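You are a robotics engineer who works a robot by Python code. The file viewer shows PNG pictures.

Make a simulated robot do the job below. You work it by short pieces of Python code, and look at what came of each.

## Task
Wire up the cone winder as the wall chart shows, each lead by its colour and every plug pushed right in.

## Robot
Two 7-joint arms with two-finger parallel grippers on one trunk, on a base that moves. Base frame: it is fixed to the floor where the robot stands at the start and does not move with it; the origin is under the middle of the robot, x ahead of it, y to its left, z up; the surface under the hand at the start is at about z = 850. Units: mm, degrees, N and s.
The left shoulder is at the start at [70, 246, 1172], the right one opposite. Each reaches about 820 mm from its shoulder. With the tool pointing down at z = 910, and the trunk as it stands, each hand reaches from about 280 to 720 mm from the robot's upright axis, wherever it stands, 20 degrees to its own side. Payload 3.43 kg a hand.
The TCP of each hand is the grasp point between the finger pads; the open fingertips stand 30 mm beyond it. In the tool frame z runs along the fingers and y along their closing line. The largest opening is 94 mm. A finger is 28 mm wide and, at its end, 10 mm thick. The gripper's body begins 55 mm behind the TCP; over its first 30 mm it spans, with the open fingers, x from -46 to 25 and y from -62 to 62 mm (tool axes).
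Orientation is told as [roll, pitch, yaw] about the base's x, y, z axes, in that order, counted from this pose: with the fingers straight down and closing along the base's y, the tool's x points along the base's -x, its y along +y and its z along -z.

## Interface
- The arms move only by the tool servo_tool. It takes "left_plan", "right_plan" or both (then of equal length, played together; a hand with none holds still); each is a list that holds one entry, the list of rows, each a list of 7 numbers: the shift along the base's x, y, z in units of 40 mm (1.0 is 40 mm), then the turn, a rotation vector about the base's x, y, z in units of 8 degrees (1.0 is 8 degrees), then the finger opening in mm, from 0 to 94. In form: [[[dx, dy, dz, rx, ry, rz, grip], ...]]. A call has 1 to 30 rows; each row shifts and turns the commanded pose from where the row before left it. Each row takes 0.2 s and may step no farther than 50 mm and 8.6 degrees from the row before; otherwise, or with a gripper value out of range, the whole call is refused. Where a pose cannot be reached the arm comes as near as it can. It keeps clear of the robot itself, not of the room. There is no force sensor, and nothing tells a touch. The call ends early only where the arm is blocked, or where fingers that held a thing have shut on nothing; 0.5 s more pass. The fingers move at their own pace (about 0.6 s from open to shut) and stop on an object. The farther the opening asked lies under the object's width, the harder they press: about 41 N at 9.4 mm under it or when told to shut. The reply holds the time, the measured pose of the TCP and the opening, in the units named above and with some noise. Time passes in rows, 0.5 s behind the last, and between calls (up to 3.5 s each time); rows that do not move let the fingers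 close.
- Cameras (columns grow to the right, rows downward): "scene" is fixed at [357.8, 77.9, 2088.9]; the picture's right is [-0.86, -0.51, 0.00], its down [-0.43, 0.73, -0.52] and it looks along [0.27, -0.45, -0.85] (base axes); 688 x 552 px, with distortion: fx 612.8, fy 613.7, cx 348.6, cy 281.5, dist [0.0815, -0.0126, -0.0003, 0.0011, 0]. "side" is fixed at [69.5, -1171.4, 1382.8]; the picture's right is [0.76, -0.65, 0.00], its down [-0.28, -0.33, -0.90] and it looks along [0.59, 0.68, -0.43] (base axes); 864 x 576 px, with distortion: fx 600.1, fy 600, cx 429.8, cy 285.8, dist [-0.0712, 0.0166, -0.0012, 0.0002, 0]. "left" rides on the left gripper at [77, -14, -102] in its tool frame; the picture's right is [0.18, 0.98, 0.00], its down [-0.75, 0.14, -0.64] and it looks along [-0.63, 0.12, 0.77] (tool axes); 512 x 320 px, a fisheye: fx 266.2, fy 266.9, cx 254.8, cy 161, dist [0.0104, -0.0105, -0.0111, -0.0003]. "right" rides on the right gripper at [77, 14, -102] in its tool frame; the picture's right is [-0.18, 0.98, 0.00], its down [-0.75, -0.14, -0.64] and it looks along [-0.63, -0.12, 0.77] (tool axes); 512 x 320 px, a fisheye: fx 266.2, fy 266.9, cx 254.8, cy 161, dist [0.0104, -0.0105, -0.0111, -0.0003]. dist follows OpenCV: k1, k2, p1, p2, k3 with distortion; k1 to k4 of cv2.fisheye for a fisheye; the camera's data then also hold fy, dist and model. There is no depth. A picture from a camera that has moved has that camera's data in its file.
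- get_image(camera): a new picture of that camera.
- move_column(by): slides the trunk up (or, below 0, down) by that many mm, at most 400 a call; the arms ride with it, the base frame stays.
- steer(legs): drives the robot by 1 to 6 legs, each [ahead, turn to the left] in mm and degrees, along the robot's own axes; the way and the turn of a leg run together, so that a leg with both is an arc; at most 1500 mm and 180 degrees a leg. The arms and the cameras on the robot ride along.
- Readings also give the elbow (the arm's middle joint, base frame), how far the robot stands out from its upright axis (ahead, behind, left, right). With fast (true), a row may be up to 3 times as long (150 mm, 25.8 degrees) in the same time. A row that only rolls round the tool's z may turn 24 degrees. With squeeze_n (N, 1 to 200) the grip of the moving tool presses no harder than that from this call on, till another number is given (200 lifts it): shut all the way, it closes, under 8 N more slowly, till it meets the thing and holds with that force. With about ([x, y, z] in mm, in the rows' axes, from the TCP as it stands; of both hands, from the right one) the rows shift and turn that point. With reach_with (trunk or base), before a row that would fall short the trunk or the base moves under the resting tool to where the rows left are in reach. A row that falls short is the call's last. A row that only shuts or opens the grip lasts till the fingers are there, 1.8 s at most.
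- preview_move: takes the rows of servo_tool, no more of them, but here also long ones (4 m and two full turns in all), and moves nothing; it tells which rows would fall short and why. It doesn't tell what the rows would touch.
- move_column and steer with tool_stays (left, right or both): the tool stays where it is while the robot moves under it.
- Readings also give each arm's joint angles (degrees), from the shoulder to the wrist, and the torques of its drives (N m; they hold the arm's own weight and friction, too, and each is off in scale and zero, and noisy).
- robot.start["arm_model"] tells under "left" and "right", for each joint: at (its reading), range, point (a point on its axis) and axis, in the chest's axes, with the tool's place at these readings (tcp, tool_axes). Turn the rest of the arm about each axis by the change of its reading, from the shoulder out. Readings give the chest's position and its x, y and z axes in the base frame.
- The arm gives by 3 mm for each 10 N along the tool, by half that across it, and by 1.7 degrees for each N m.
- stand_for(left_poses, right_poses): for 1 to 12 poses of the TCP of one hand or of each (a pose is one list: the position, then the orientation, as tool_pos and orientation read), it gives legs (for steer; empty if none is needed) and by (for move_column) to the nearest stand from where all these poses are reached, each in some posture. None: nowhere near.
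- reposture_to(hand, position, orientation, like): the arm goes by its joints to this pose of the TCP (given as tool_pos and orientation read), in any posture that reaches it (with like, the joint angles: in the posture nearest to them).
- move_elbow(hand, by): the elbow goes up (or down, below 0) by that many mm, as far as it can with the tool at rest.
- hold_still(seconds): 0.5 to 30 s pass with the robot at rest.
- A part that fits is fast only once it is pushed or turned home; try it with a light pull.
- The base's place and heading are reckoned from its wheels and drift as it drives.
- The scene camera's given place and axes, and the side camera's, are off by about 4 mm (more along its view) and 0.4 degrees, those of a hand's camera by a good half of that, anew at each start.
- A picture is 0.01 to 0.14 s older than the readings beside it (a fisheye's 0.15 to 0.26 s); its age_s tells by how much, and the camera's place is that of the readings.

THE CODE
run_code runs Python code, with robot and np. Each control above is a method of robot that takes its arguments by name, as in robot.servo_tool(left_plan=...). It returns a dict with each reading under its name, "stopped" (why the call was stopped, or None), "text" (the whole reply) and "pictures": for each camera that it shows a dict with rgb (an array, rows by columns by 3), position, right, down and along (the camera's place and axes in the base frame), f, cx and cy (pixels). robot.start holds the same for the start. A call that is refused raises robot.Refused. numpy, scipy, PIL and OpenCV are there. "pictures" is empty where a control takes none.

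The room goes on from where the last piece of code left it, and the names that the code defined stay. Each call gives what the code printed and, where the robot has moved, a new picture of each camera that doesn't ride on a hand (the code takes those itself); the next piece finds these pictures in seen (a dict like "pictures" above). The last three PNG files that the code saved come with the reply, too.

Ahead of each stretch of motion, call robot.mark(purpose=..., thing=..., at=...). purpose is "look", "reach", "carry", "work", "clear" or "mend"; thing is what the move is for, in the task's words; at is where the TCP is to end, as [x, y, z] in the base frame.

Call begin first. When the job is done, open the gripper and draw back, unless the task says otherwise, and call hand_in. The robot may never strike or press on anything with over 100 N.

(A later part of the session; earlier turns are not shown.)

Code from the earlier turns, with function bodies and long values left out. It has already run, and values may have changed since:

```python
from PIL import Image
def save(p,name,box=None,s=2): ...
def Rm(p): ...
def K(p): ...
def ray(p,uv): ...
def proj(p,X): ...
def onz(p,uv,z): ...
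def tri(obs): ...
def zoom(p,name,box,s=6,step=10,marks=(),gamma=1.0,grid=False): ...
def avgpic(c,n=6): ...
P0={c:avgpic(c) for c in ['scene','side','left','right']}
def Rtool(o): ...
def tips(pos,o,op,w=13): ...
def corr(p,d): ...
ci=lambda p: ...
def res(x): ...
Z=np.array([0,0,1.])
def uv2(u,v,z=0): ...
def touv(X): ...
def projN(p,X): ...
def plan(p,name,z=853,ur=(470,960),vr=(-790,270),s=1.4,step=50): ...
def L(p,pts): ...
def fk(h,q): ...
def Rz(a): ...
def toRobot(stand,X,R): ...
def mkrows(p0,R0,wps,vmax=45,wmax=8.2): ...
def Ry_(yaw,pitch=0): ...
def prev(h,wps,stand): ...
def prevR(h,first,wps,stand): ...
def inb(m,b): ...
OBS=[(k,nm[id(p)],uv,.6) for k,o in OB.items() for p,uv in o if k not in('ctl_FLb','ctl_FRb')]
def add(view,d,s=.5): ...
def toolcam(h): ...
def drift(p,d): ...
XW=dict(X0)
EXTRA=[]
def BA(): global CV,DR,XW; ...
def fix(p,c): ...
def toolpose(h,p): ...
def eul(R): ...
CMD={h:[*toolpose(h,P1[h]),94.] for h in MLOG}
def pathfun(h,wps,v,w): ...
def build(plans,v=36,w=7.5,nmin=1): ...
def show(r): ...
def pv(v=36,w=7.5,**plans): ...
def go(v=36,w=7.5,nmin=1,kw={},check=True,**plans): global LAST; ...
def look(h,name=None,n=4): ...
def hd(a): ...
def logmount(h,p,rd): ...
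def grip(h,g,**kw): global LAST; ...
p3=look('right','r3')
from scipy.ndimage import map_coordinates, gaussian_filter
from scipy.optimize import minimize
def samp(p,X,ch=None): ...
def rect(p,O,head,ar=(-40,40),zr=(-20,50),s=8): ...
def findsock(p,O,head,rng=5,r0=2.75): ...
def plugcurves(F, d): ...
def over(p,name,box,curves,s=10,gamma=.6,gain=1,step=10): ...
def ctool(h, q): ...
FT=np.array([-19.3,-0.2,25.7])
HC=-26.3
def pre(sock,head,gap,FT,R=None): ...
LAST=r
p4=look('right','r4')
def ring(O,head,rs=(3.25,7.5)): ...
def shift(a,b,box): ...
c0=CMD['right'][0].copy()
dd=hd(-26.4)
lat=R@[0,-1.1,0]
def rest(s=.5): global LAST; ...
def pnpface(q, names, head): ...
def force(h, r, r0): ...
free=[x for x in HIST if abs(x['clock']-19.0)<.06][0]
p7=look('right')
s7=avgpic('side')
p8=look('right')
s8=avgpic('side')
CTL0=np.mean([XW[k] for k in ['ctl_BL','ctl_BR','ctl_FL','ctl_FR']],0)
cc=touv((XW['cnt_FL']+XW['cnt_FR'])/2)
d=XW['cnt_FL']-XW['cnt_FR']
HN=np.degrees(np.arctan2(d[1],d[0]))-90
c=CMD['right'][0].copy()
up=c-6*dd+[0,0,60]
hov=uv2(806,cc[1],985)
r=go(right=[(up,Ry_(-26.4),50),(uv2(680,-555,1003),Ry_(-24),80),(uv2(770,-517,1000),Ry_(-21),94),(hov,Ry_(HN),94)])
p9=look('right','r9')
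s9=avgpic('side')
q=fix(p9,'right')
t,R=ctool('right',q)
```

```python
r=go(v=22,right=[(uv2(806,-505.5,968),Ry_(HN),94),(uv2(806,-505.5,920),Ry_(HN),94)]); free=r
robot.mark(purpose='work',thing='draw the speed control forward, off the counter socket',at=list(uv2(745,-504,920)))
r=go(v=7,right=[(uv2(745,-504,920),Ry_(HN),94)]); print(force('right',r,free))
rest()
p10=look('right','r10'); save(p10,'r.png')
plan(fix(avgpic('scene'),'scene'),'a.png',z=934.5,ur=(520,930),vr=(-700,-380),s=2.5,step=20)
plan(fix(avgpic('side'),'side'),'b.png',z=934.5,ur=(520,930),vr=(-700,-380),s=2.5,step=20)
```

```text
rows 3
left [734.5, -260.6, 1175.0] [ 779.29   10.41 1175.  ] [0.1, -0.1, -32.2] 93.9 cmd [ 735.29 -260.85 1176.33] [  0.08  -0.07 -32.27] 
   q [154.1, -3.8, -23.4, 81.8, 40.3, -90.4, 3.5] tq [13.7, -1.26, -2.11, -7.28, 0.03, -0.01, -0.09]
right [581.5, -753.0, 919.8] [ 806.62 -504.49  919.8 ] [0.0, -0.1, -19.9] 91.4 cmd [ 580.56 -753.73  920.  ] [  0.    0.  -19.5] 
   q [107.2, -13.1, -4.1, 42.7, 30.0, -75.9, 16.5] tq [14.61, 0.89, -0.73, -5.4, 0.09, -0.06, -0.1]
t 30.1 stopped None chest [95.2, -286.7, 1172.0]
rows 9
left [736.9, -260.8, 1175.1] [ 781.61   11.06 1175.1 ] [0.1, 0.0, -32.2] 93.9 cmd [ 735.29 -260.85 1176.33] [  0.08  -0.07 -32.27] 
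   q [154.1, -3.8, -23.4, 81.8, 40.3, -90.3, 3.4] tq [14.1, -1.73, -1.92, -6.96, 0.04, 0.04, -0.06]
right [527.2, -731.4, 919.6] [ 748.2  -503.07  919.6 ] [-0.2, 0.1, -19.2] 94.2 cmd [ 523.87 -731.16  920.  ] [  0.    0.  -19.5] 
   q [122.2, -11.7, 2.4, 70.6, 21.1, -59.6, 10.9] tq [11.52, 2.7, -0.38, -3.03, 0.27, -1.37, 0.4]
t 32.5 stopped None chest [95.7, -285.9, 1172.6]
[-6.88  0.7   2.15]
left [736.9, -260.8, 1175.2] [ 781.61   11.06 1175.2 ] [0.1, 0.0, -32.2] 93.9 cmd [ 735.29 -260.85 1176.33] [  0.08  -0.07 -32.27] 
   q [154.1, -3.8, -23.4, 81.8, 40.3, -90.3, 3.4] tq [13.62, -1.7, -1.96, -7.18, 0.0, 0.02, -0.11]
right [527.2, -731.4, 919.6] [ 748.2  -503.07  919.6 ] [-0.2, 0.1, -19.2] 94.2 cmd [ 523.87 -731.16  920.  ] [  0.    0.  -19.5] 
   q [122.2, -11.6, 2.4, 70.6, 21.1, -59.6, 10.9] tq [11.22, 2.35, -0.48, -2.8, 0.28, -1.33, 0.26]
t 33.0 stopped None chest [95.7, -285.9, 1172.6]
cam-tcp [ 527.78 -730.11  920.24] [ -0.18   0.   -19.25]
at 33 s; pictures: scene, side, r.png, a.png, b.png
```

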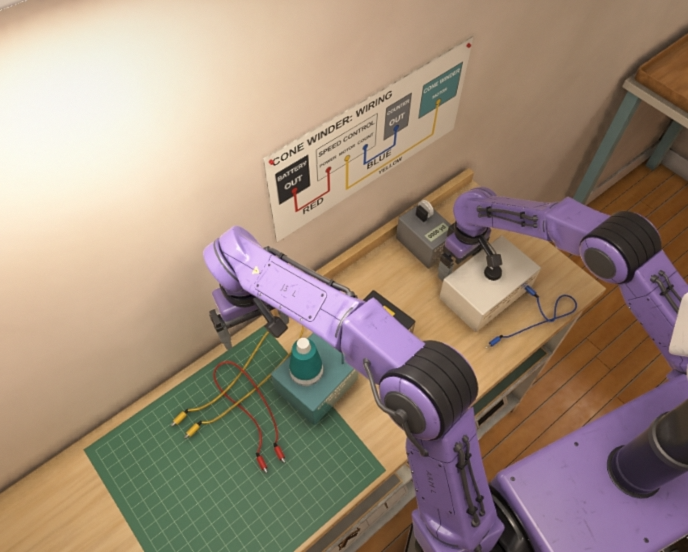

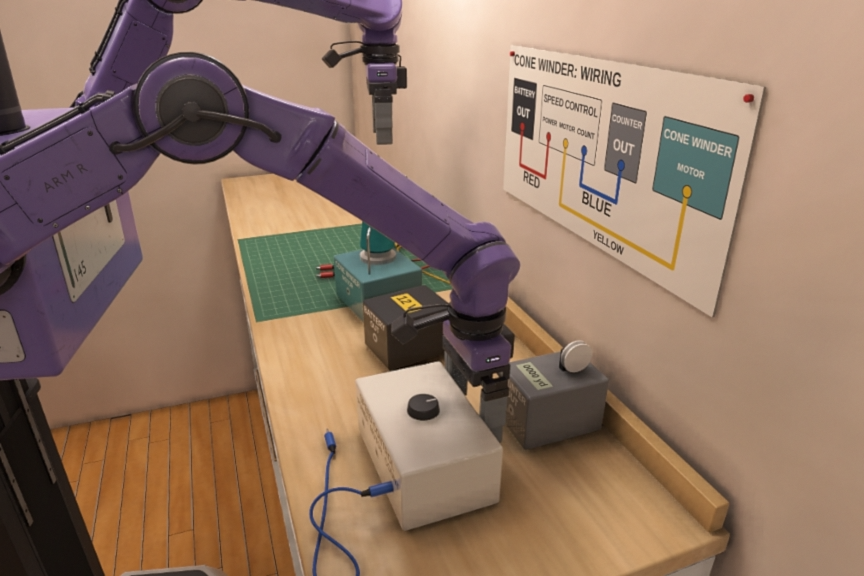

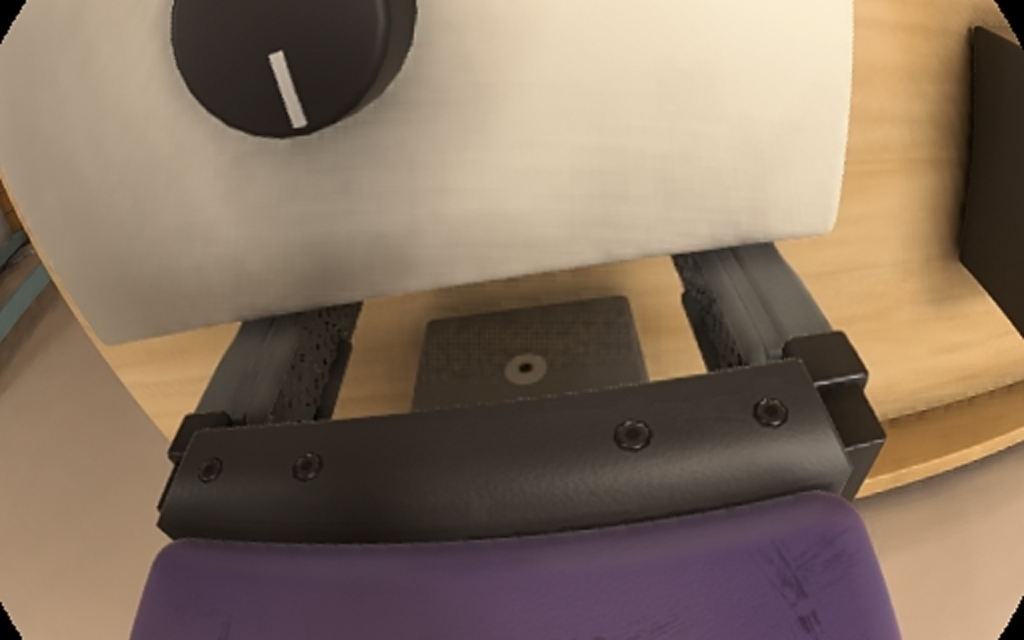

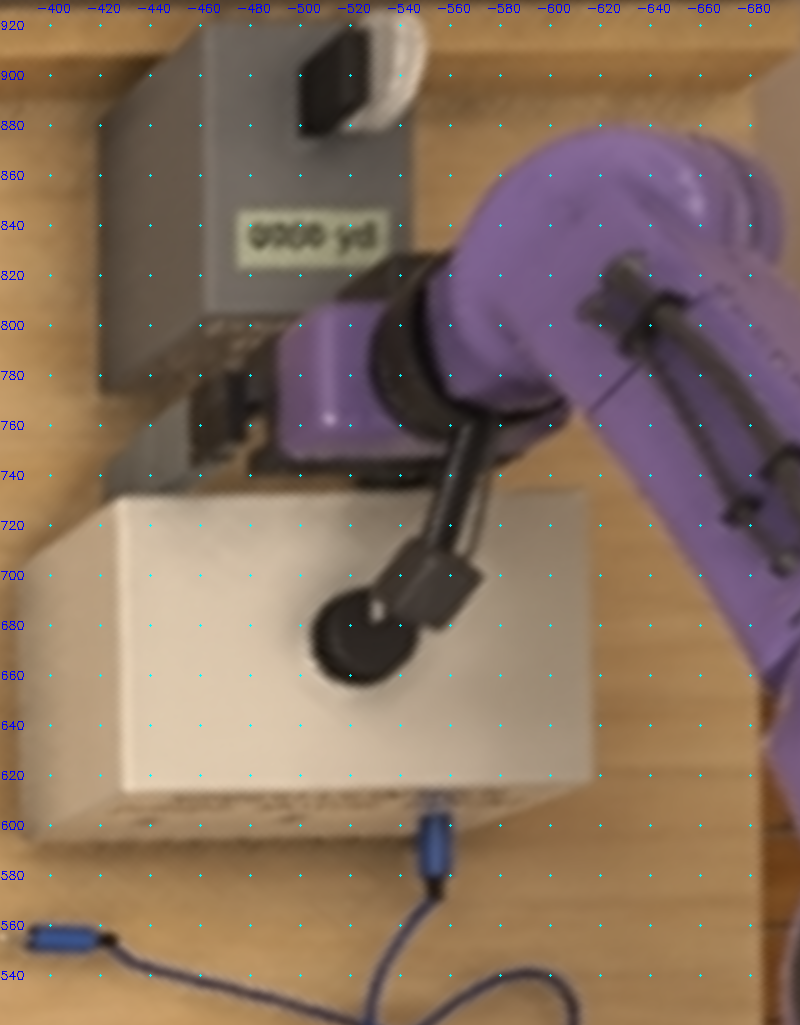

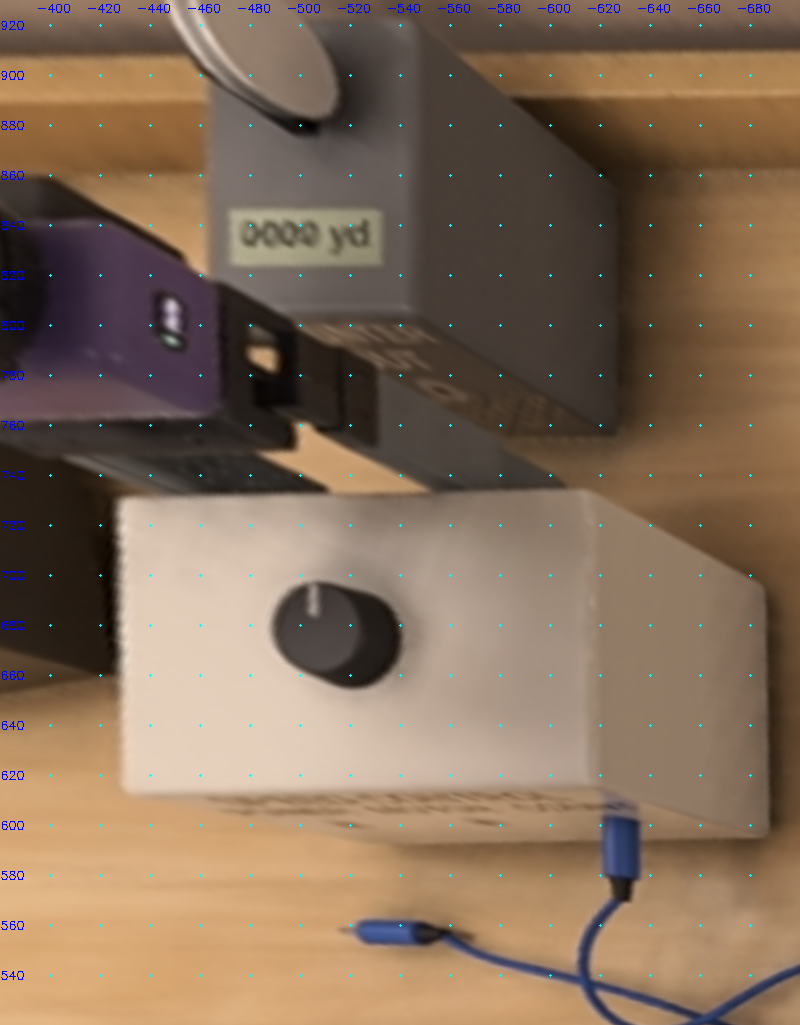

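```python
s10=avgpic('side');c10=avgpic('scene')
plan(fix(c10,'scene'),'a.png',z=853,ur=(460,680),vr=(-770,-390),s=3,step=20)
plan(fix(s10,'side'),'b.png',z=853,ur=(460,680),vr=(-770,-390),s=3,step=20)
Image.fromarray(np.vstack([np.array(Image.open('a.png')),np.array(Image.open('b.png'))])).save('a.png')
q=fix(p10,'right')
XW['CNT']=uv2(805,-505.3,888.7)
add('r10',{'CNT':findsock(q,XW['CNT'],HN,r0=3.25)},.25)
add('r9',{'CNT':findsock(fix(p9,'right'),XW['CNT'],HN,r0=3.25)},.35)
zoom(q,'b.png',(200,135,335,210),s=9,gamma=.5,grid=True)
zoom(s10,'c.png',(495,375,545,455),s=12,gamma=.5,grid=True,marks=[proj(fix(s10,'side'),XW['CNT'])])
print(proj(fix(s10,'side'),XW['CNT']))
```

```text
sock offset [-2.02 -1.04] 33.4 [263.07 183.22]
sock offset [-0.17 -1.94] 16.3 [250.48  72.13]
[511.81 409.34]
at 33 s; pictures: a.png, b.png, c.png
```

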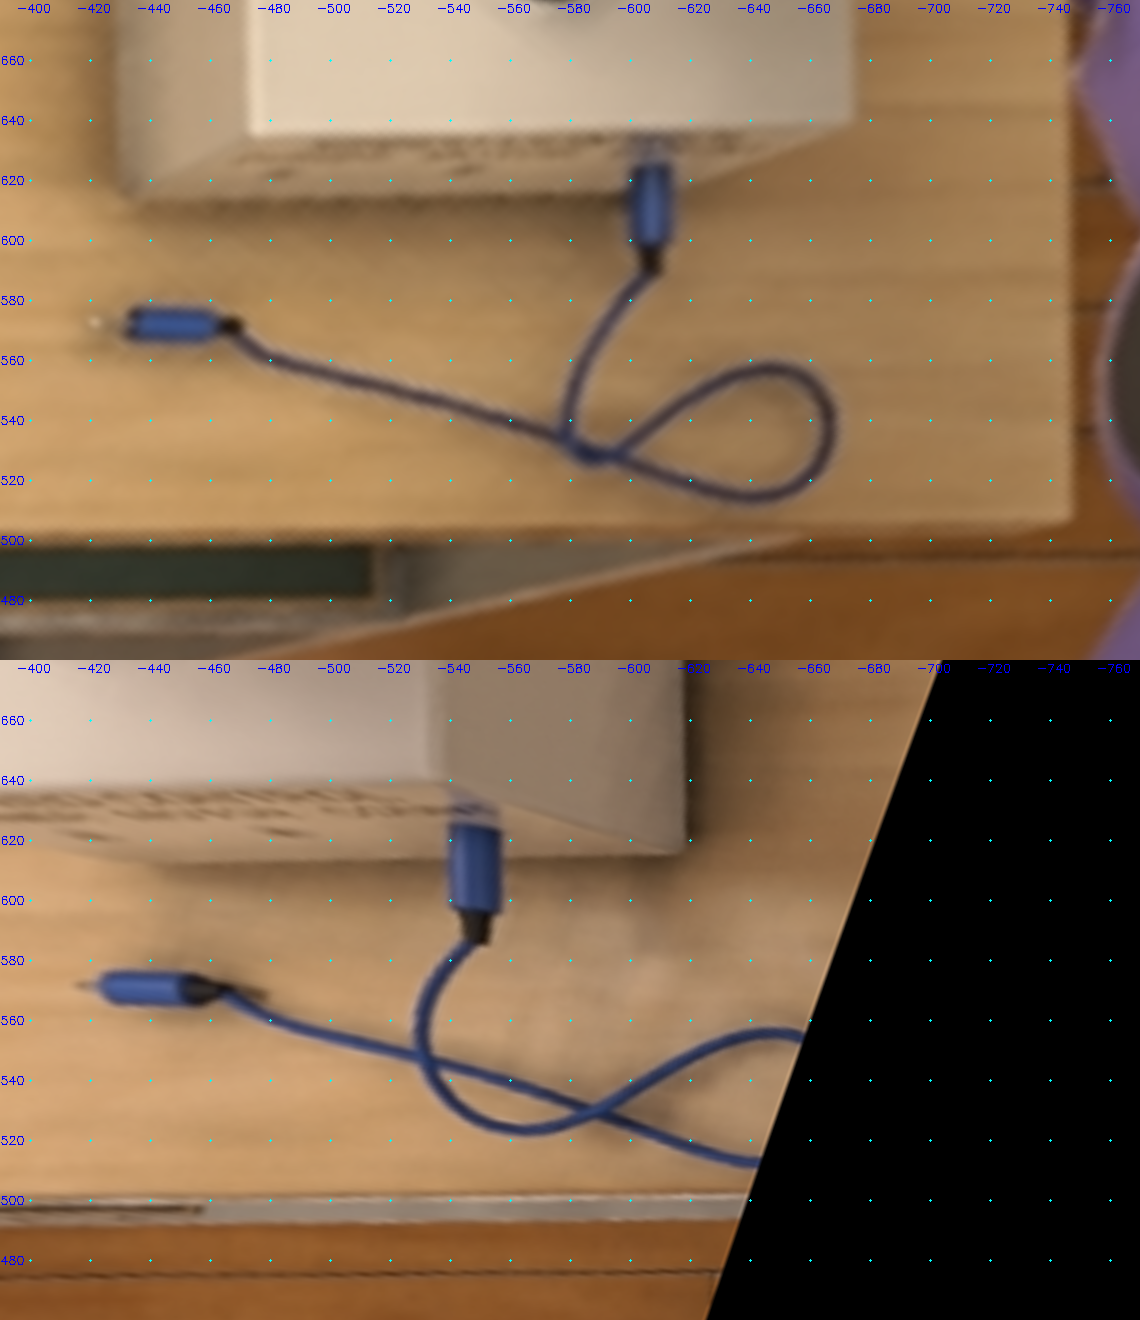

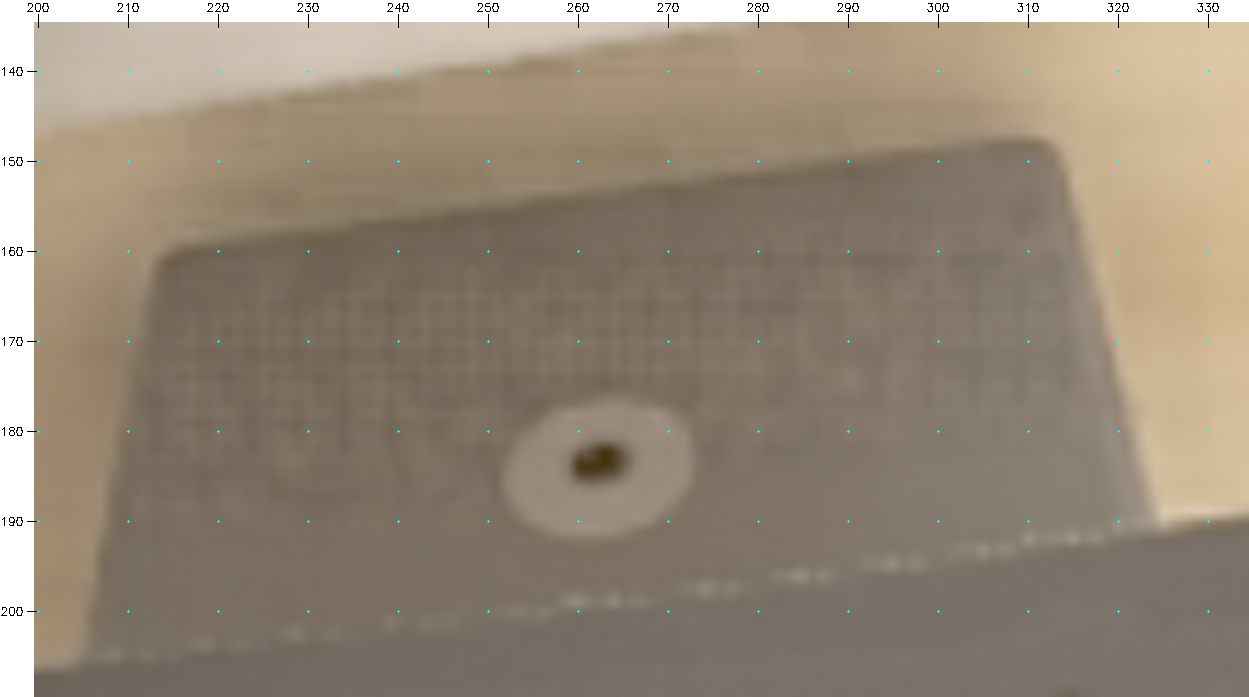

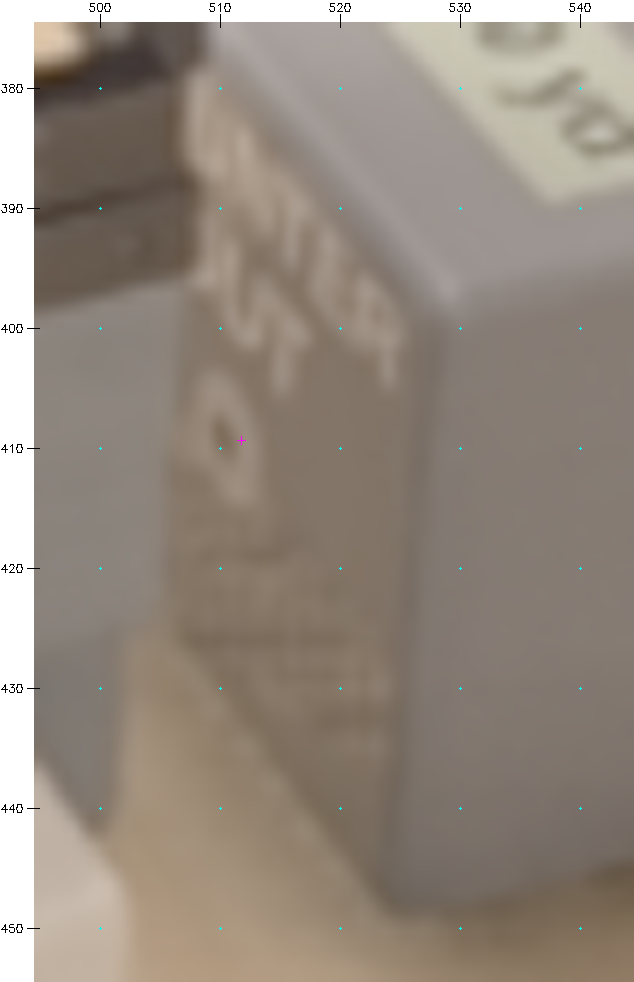

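```python
def findring(p,O,head,sign=1,rng=5,r0=7.5,arc=(0,360)):
    e=hd(head-90); an=np.radians(np.linspace(arc[0],arc[1],72,endpoint=False)); c=np.cos(an)[:,None]*e+np.sin(an)[:,None]*Z
    g=np.asarray(p['rgb'],float)@(np.array([1,1,1])/3*sign if np.isscalar(sign) else np.array(sign,float))
    def sm(X): m=projN(p,X); return map_coordinates(g,[m[:,1],m[:,0]],order=1,mode='nearest')
    def f(x):
        C=O+x[0]*e+x[1]*Z
        return -sum((sm(C+(r0-d)*c)-sm(C+(r0+d)*c)).mean() for d in(.5,1.))
    b=min(((f((a,z)),a,z) for a in np.arange(-rng,rng+.1,.5) for z in np.arange(-rng,rng+.1,.5)))
    s=minimize(f,b[1:],method='Nelder-Mead',options=dict(xatol=.01,fatol=.001,initial_simplex=np.array(b[1:])+np.array([[0,0],[.3,0],[0,.3]])))
    uv=proj(p,O+s.x[0]*e+s.x[1]*Z); print('ring offset',s.x,round(-s.fun,1),uv); return tuple(uv)
OBS[:]=[o for o in OBS if o[0]!='CNT']
add('r10',{'CNT':findring(q,XW['CNT'],HN)},.25);add('r9',{'CNT':findring(fix(p9,'right'),XW['CNT'],HN)},.4);add('sd0',{'CNT':(510.3,409.2)},.4)
add('r9',{'lab1':(299.3,117.7),'lab2':(211.3,131.8),'lab3':(219.5,156.7),'lab4':(301.8,144.3)},.4)
add('sd0',{'lab1':(515.3,364.7),'lab2':(537.3,389.7),'lab3':(553.3,386),'lab4':(530.5,361.3)},.5)
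add('sc0',{'lab1':(424,234.8),'lab2':(442.7,221.7),'lab3':(449.2,227.7),'lab4':(430.8,241.2)},.5)
EXTRA.append(lambda d:(d['CNT'][2]-d['MOTOR'][2])/.2)
BA()
for k in ['CNT','lab1','lab2','lab3','lab4','MOTOR']: print(k,touv(XW[k]))
d=XW['lab1']+XW['lab4']-XW['lab2']-XW['lab3'];print(np.degrees(np.arctan2(d[1],d[0]))-90)
A,B=fix(c10,'scene'),fix(s10,'side')
b1,e=tri([(A,proj(A,uv2(571.7,-446.5,853))),(B,proj(B,uv2(570.7,-439,853)))]);print(touv(b1),e)
g=b1-6*hd(70);g[2]=920
robot.mark(purpose='reach',thing='blue lead, second plug',at=[g[0],g[1],881])
r=go(v=30,right=[(uv2(756,-504,935),Ry_(HN),94),(uv2(750,-502,985),Ry_(HN+3),80),(uv2(670,-475,1005),Ry_(20),50),(uv2(580,-451,980),Ry_(62),30),(g,Ry_(70),30)])
rest()
p11=look('right','r11'); save(p11,'r.png'); q=fix(p11,'right')
over(q,'a.png',(200,55,310,150),plugcurves(b1+13*hd(70),hd(70)),gamma=.8)
```

```text
ring offset [-1.51 -0.36] 41.5 [262.37 183.99]
ring offset [ 0.45 -0.61] 14.8 [249.69  72.86]
rms 1.95 drift [ 3.46 -0.83  0.47] {'scene': array([ 0.6 , -1.58,  0.89, -0.19, -0.6 , -0.08]), 'side': array([ 0.76, -2.94, -0.35,  0.27, -0.03, -0.03]), 'right': array([ 1.79,  0.69,  0.03, -0.08, -0.04,  0.02]), 'left': array([0.97, 0.05, 0.57, 0.07, 0.05, 0.15])}
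  big lab1 sc0 [6.35 6.37]
  big lab2 sc0 [6.65 5.99]
  big lab3 sc0 [-6.44 -5.98]
  big lab4 sc0 [-6.85 -6.18]
CNT [ 804.43 -504.52  888.66]
lab1 [ 823.48 -474.04  935.85]
lab2 [ 823.89 -534.63  936.05]
lab3 [ 846.17 -534.71  936.04]
lab4 [ 845.31 -474.11  936.35]
MOTOR [ 656.95 -517.39  888.64]
-19.69756350556588
[ 570.36 -444.16  857.43] [0.4, 0.4]
rows 15
left [735.4, -260.2, 1176.0] [ 780.    11.1 1176. ] [0.1, -0.1, -32.2] 93.9 cmd [ 735.29 -260.85 1176.33] [  0.08  -0.07 -32.27] 
   q [154.1, -3.8, -23.4, 81.8, 40.3, -90.3, 3.4] tq [13.63, -1.34, -2.06, -7.18, -0.01, 0.04, -0.05]
right [379.0, -618.7, 919.5] [ 570.11 -448.78  919.5 ] [0.0, 0.2, 70.0] 29.3 cmd [ 378.79 -620.09  920.  ] [ 0.  0. 70.] 
   q [143.5, 0.5, 20.3, 118.6, -17.3, -33.9, -54.3] tq [8.34, 2.8, 1.36, -3.61, 0.19, -0.18, 0.02]
t 36.7 stopped None chest [95.5, -286.4, 1172.7]
left [735.4, -260.1, 1175.9] [ 779.96   11.19 1175.9 ] [0.1, -0.1, -32.2] 93.9 cmd [ 735.29 -260.85 1176.33] [  0.08  -0.07 -32.27] 
   q [154.1, -3.8, -23.4, 81.8, 40.3, -90.3, 3.4] tq [14.1, -1.03, -2.41, -7.16, -0.02, 0.01, -0.08]
right [379.2, -618.6, 919.7] [ 570.26 -448.62  919.7 ] [0.1, 0.2, 69.9] 29.3 cmd [ 378.79 -620.09  920.  ] [ 0.  0. 70.] 
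   q [143.5, 0.5, 20.3, 118.5, -17.2, -34.0, -54.2] tq [8.81, 2.79, 1.2, -3.49, 0.13, -0.13, -0.04]
t 37.2 stopped None chest [95.5, -286.4, 1172.7]
cam-tcp [ 379.59 -618.65  920.63] [-0.05 -0.09 69.94]
at 37 s; pictures: scene, side, r.png, a.png
```

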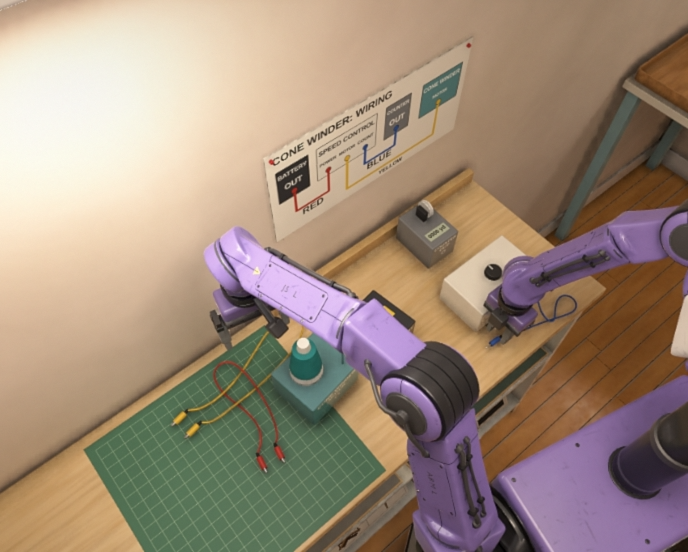

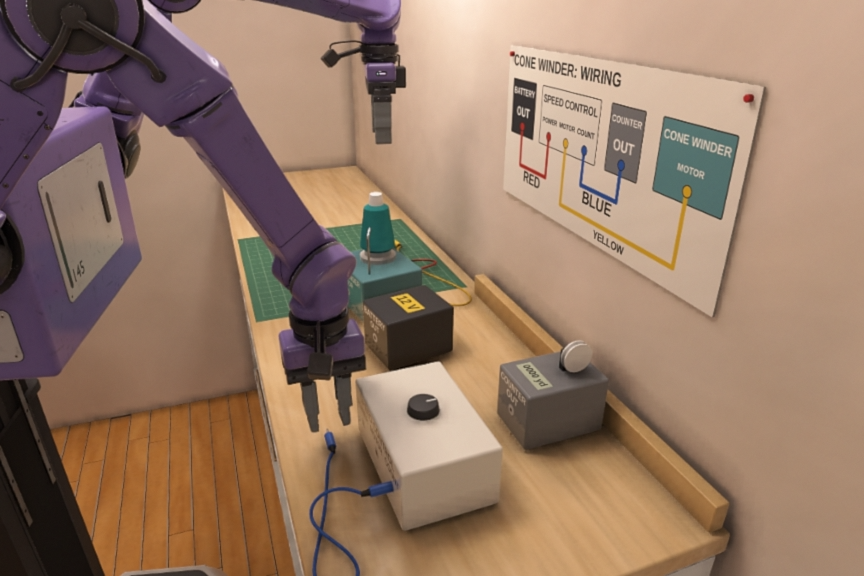

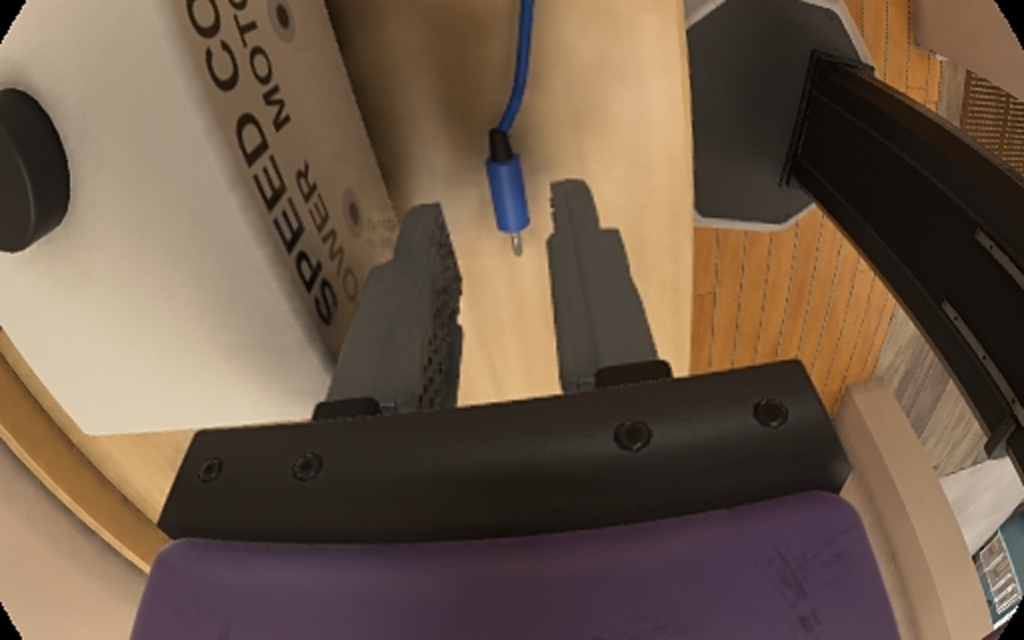

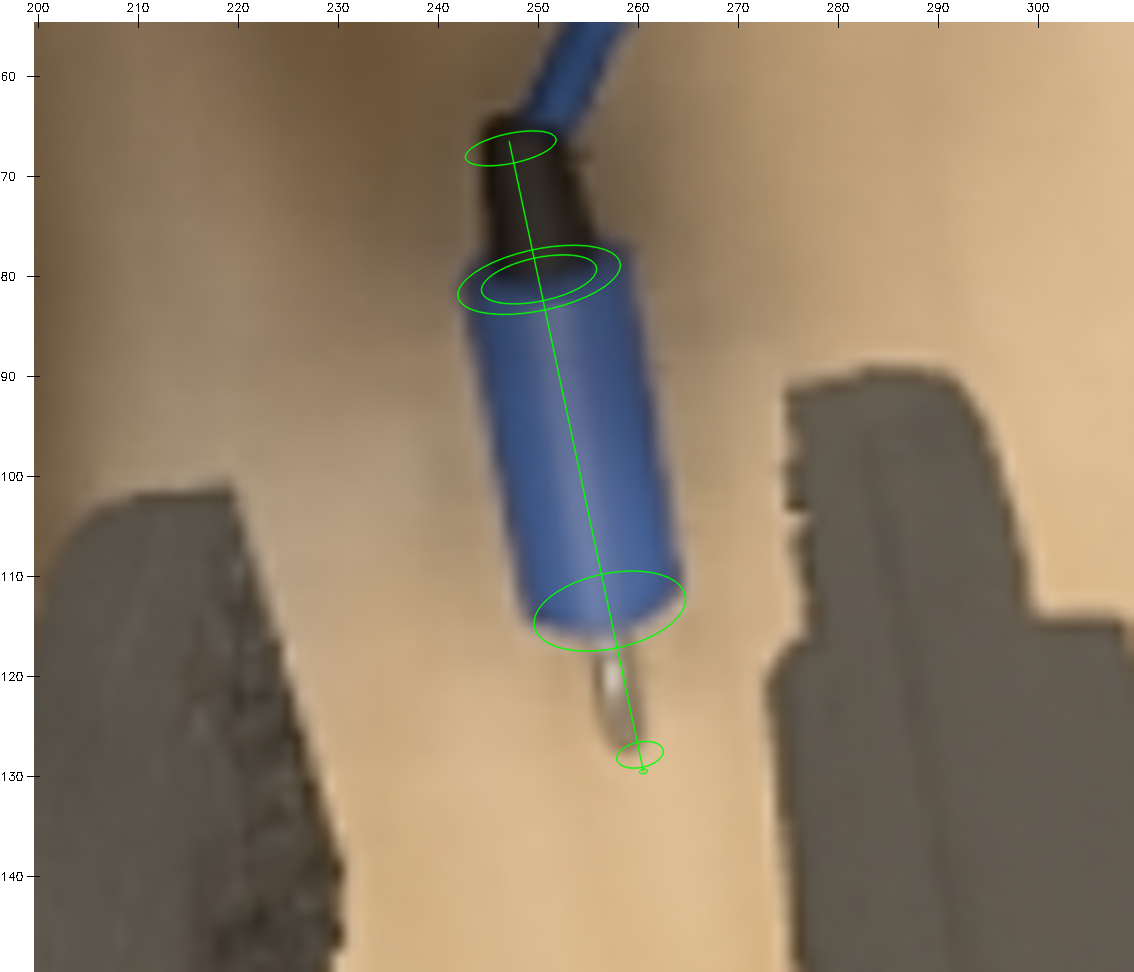

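```python
OBS[:]=[o for o in OBS if not(o[0].startswith('lab') and o[1]=='sc0')]
add('sc0',{'lab4':(424,234.8),'lab3':(442.7,221.7),'lab2':(449.2,227.7),'lab1':(430.8,241.2)},.5)
XW['POWER2']=uv2(613.5,-463,888.7);XW['MOTOR2']=uv2(614.5,-523,888.7)
add('r11',{k:findsock(q,XW[k],-19.3,r0=3.25,rng=7) for k in('POWER2','MOTOR2')},.25)
EXTRA.append(lambda d:np.array([d['POWER2'][2]-d['MOTOR'][2],d['MOTOR2'][2]-d['MOTOR'][2],np.linalg.norm(d['POWER2']-d['MOTOR2'])-60])/.1)
BA();q=CV['r11'];t,R=ctool('right',q);print(t,eul(R))
for k in ['CNT','lab1','POWER2','MOTOR2','blue1']: print(k,touv(XW[k]))
pts=[onz(q,uv,855.6) for uv in [(248,65.3),(250.7,78.6),(256.5,112.2),(258.8,127.8)]]
print([R.T@(x-t) for x in pts]); d=pts[3]-pts[0]; hb=np.degrees(np.arctan2(d[1],d[0]));print(hb)
s11=avgpic('side')
over(fix(s11,'side'),'a.png',(310,420,350,465),plugcurves(pts[2],hd(hb)),s=20,gamma=.8)
over(fix(P0['side'],'side'),'b.png',(310,410,350,455),plugcurves(XW['blue1']+13*hd(64),hd(64)),s=20,gamma=.8)
```

```text
sock offset [-1.2  -2.23] 28.2 [176.58 106.13]
sock offset [ 0.02 -1.94] 54.9 [140.89   7.8 ]
rms 0.47 drift [ 3.46 -0.85  0.47] {'scene': array([ 0.57, -1.69,  1.09, -0.18, -0.61, -0.07]), 'side': array([ 0.69, -2.99, -0.04,  0.27, -0.03, -0.03]), 'right': array([ 1.77,  0.65,  0.09, -0.08, -0.05,  0.02]), 'left': array([0.97, 0.06, 0.55, 0.06, 0.06, 0.15])}
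[ 379.59 -618.65  920.51] [-0.05 -0.09 69.94]
CNT [ 804.29 -504.55  888.83]
lab1 [ 822.95 -474.23  936.41]
POWER2 [ 612.38 -462.99  888.82]
MOTOR2 [ 613.52 -522.99  888.81]
blue1 [ 573.72 -427.92  856.06]
[array([18.78,  0.92, 64.88]), array([ 9.09,  0.84, 64.9 ]), array([-17.25,  -0.04,  64.94]), array([-30.7 ,  -0.76,  64.96])]
67.98780387644106
at 37 s; pictures: a.png, b.png
```

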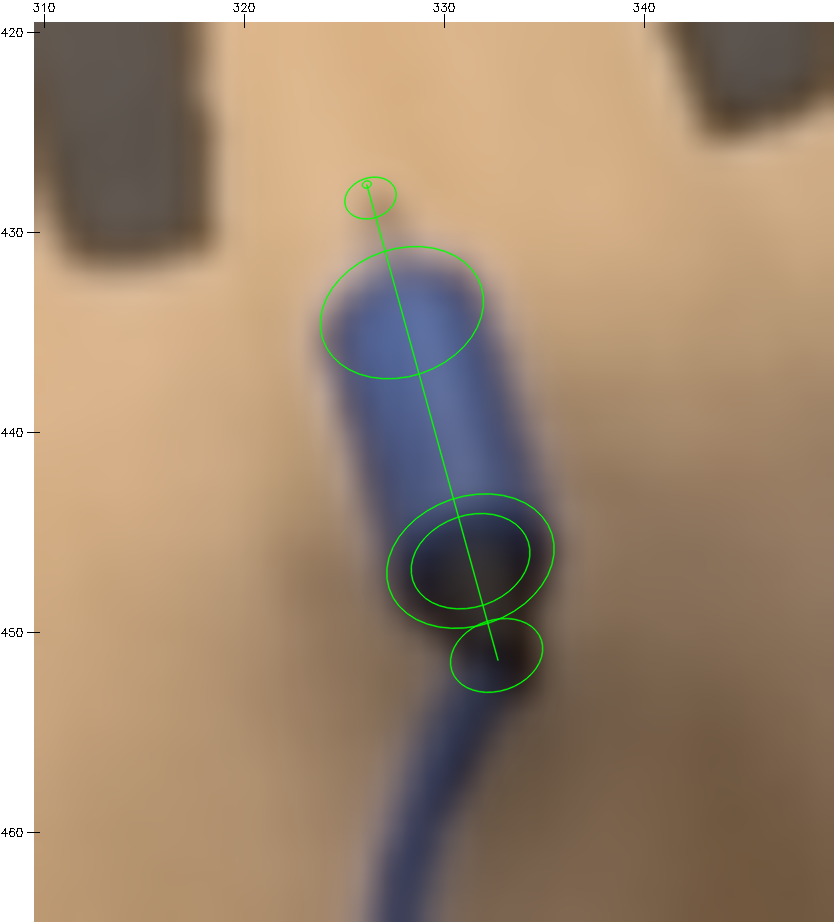

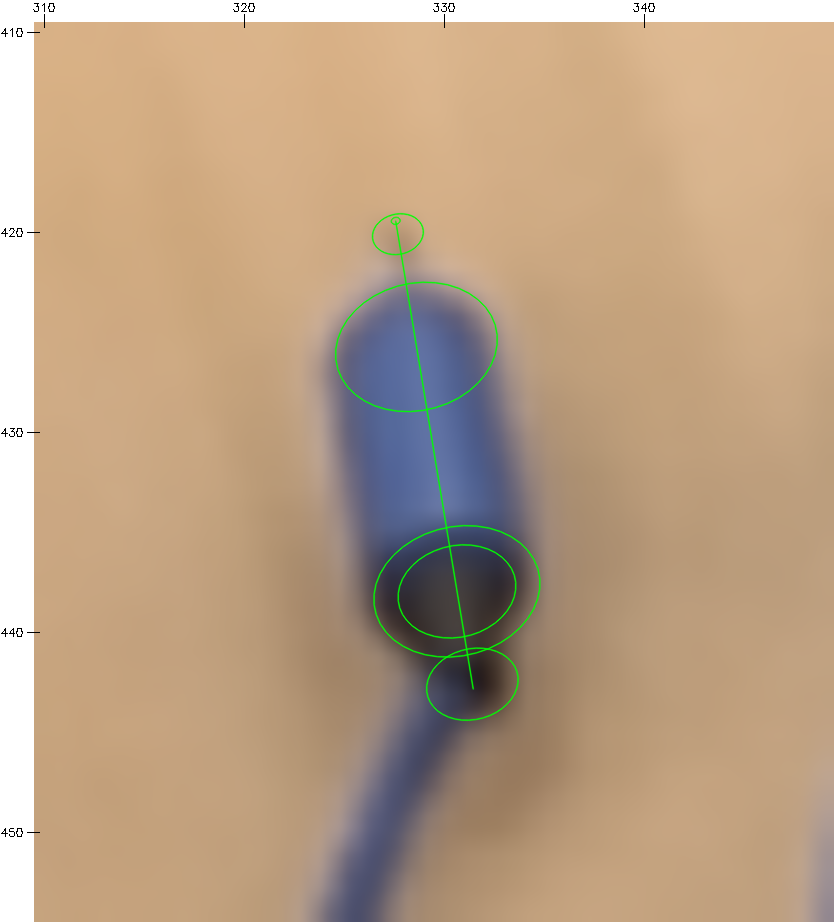

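```python
gp=CMD['right'][0]+R@[1.8,0.6,39.1]
r=go(v=14,right=[(gp,Ry_(68),30)])
r=grip('right',0)
p12=look('right','r12'); q=fix(p12,'right')
add('r12',{k:findsock(q,XW[k],-19.2,r0=3.25,rng=7) for k in('POWER2','MOTOR2')},.25)
BA();q=CV['r12'];t,R=ctool('right',q);print(t,eul(R),R.T@(pts[2]-t))
for k in ['CNT','POWER2','MOTOR2']: print(k,touv(XW[k]))
print('plug in grip vs first',shift(p3,p12,(240,103,256,120)),shift(p3,p12,(245,140,253,160)))
over(q,'a.png',(215,70,290,180),plugcurves(t+R@FT,-R[:,0]),s=8)
HN=-19.7
tg=pre(XW['CNT'],HN,6,FT);print(touv(tg))
WP=[(uv2(560,-455,900),Ry_(64),0),(uv2(500,-540,915),Ry_(35),0),(uv2(492,-640,930),Ry_(0),0),(uv2(570,-695,935),Ry_(HN),0),(uv2(700,-675,925),Ry_(HN),0),(uv2(760,-630,916),Ry_(HN),0),(uv2(764,-560,914.5),Ry_(HN),0),(tg,Ry_(HN),0)]
print(pv(v=28,right=WP),len(build({'right':WP},28)['right_plan'][0]))
```

```text
rows 3
left [735.2, -259.8, 1176.1] [ 779.67   11.4  1176.1 ] [0.1, -0.1, -32.2] 93.9 cmd [ 735.29 -260.85 1176.33] [  0.08  -0.07 -32.27] 
   q [154.1, -3.8, -23.4, 81.8, 40.3, -90.3, 3.4] tq [13.63, -1.33, -1.98, -7.0, -0.06, 0.09, -0.07]
right [379.1, -621.3, 882.7] [ 571.1  -451.19  882.7 ] [0.1, 0.0, 68.1] 29.3 cmd [ 377.66 -621.53  880.9 ] [ 0.  0. 68.] 
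   q [137.6, -2.5, 18.2, 116.8, -19.2, -27.8, -53.8] tq [7.9, 2.02, 0.49, -2.6, 0.06, -0.22, -0.12]
t 38.4 stopped None chest [95.3, -286.0, 1172.8]
left [735.6, -259.7, 1175.7] [ 780.01   11.64 1175.7 ] [0.1, -0.1, -32.2] 93.9 cmd [ 735.29 -260.85 1176.33] [  0.08  -0.07 -32.27] 
   q [154.1, -3.8, -23.4, 81.8, 40.3, -90.3, 3.4] tq [14.02, -1.22, -2.03, -6.94, -0.02, 0.0, -0.07]
right [379.2, -621.4, 882.5] [ 571.23 -451.25  882.5 ] [-0.2, 0.1, 68.1] 10.2 cmd [ 377.66 -621.53  880.9 ] [ 0.  0. 68.] 
   q [137.7, -2.6, 18.1, 117.0, -19.4, -27.4, -53.8] tq [8.14, 2.33, 0.47, -2.36, 0.11, -0.47, -0.04]
t 38.9 stopped None chest [95.6, -286.0, 1172.7]
cam-tcp [ 379.81 -621.51  882.61] [-0.31  0.05 68.06]
sock offset [2.24 2.97] 39.6 [158.75 151.04]
sock offset [0.77 2.98] 83.7 [102.14  33.35]
rms 0.49 drift [ 3.46 -0.86  0.46] {'scene': array([ 0.53, -1.7 ,  1.2 , -0.17, -0.61, -0.07]), 'side': array([ 0.6 , -3.04,  0.26,  0.26, -0.03, -0.02]), 'right': array([ 1.79,  0.63,  0.12, -0.08, -0.05,  0.03]), 'left': array([0.98, 0.08, 0.52, 0.06, 0.06, 0.15])}
[ 379.19 -620.9   882.28] [-0.29  0.05 68.06] [-19.59   1.08  26.66]
CNT [ 804.14 -504.54  889.01]
POWER2 [ 613.12 -463.3   889.01]
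MOTOR2 [ 614.27 -523.31  889.01]
plug in grip vs first (array([-0.6 , -2.83]), 0.939) (array([ 0.09, -1.24]), 0.935)
[ 764.84 -504.75  914.71]
every row is in reach 25
at 39 s; pictures: scene, side, a.png
```

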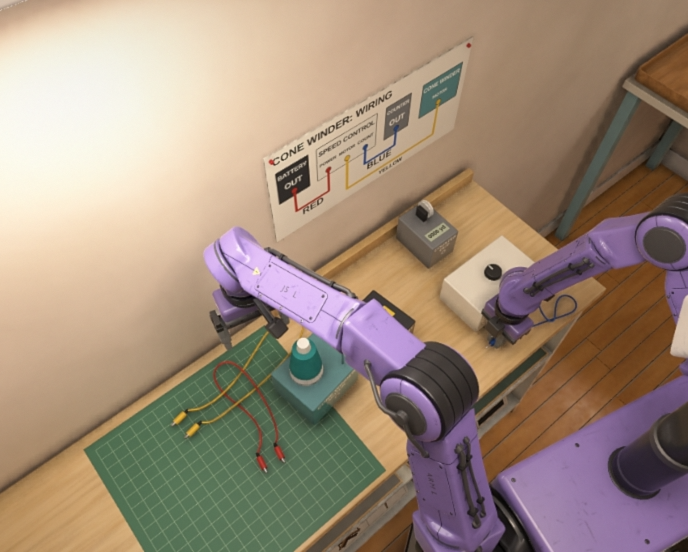

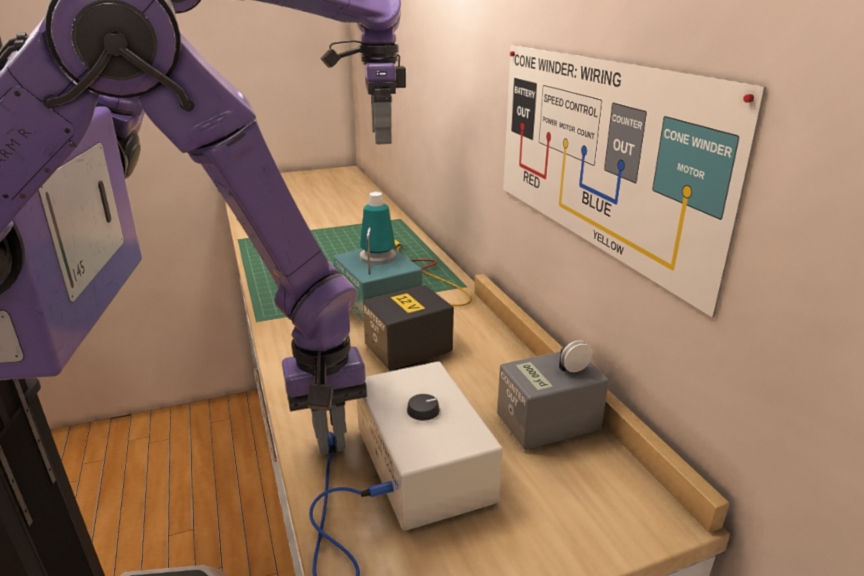

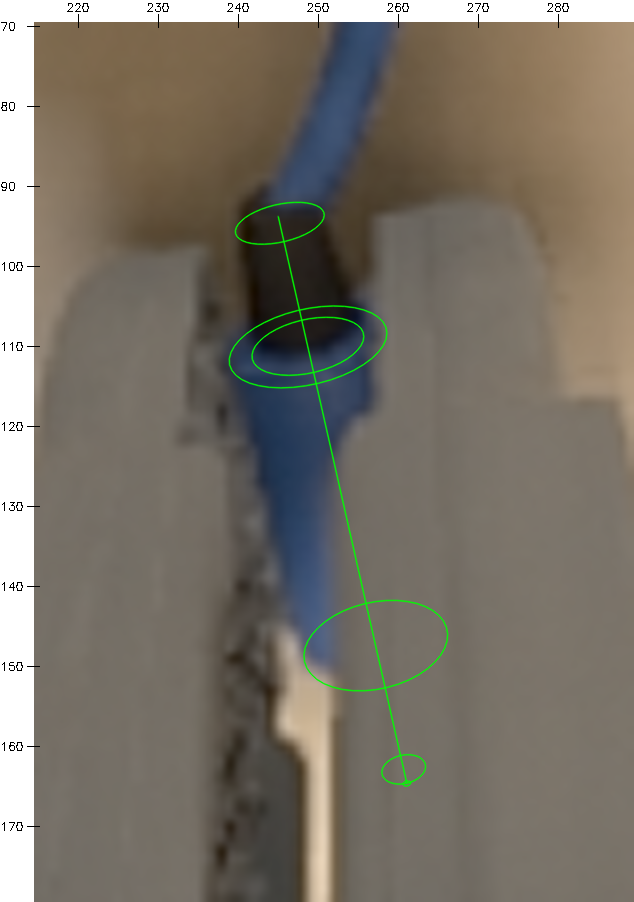

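```python
FT=np.array([-18.3,-0.2,26.7]); tg=pre(XW['CNT'],HN,6,FT)
robot.mark(purpose='carry',thing='blue plug to the OUT socket of the counter',at=list(tg))
r=go(v=28,right=[(uv2(568,-452,895),Ry_(67),0)]+WP[1:5])
p13=look('right'); save(p13,'r.png'); print(shift(p12,p13,(240,100,256,120)))
zoom(avgpic('side'),'a.png',(300,380,620,576),s=4,step=20)
```

```text
rows 18
left [735.4, -260.3, 1176.0] [ 780.03   11.   1176.  ] [0.1, -0.1, -32.2] 93.9 cmd [ 735.29 -260.85 1176.33] [  0.08  -0.07 -32.27] 
   q [154.1, -3.8, -23.4, 81.8, 40.3, -90.3, 3.4] tq [13.28, -0.92, -1.94, -7.5, 0.01, -0.02, -0.09]
right [422.0, -875.3, 924.4] [ 699.46 -674.53  924.4 ] [0.0, -0.1, -19.5] 10.2 cmd [ 422.34 -875.93  925.  ] [  0.    0.  -19.7] 
   q [125.0, 5.8, -6.2, 75.8, 17.6, -57.1, -7.4] tq [12.27, -1.96, -0.17, -5.16, 0.15, -0.03, -0.1]
t 43.1 stopped None chest [95.4, -286.5, 1172.8]
cam-tcp [ 422.72 -875.28  925.03] [  0.01  -0.1  -19.45]
(array([-49.67, -46.48]), 0.846)
at 43 s; pictures: scene, side, r.png, a.png
```

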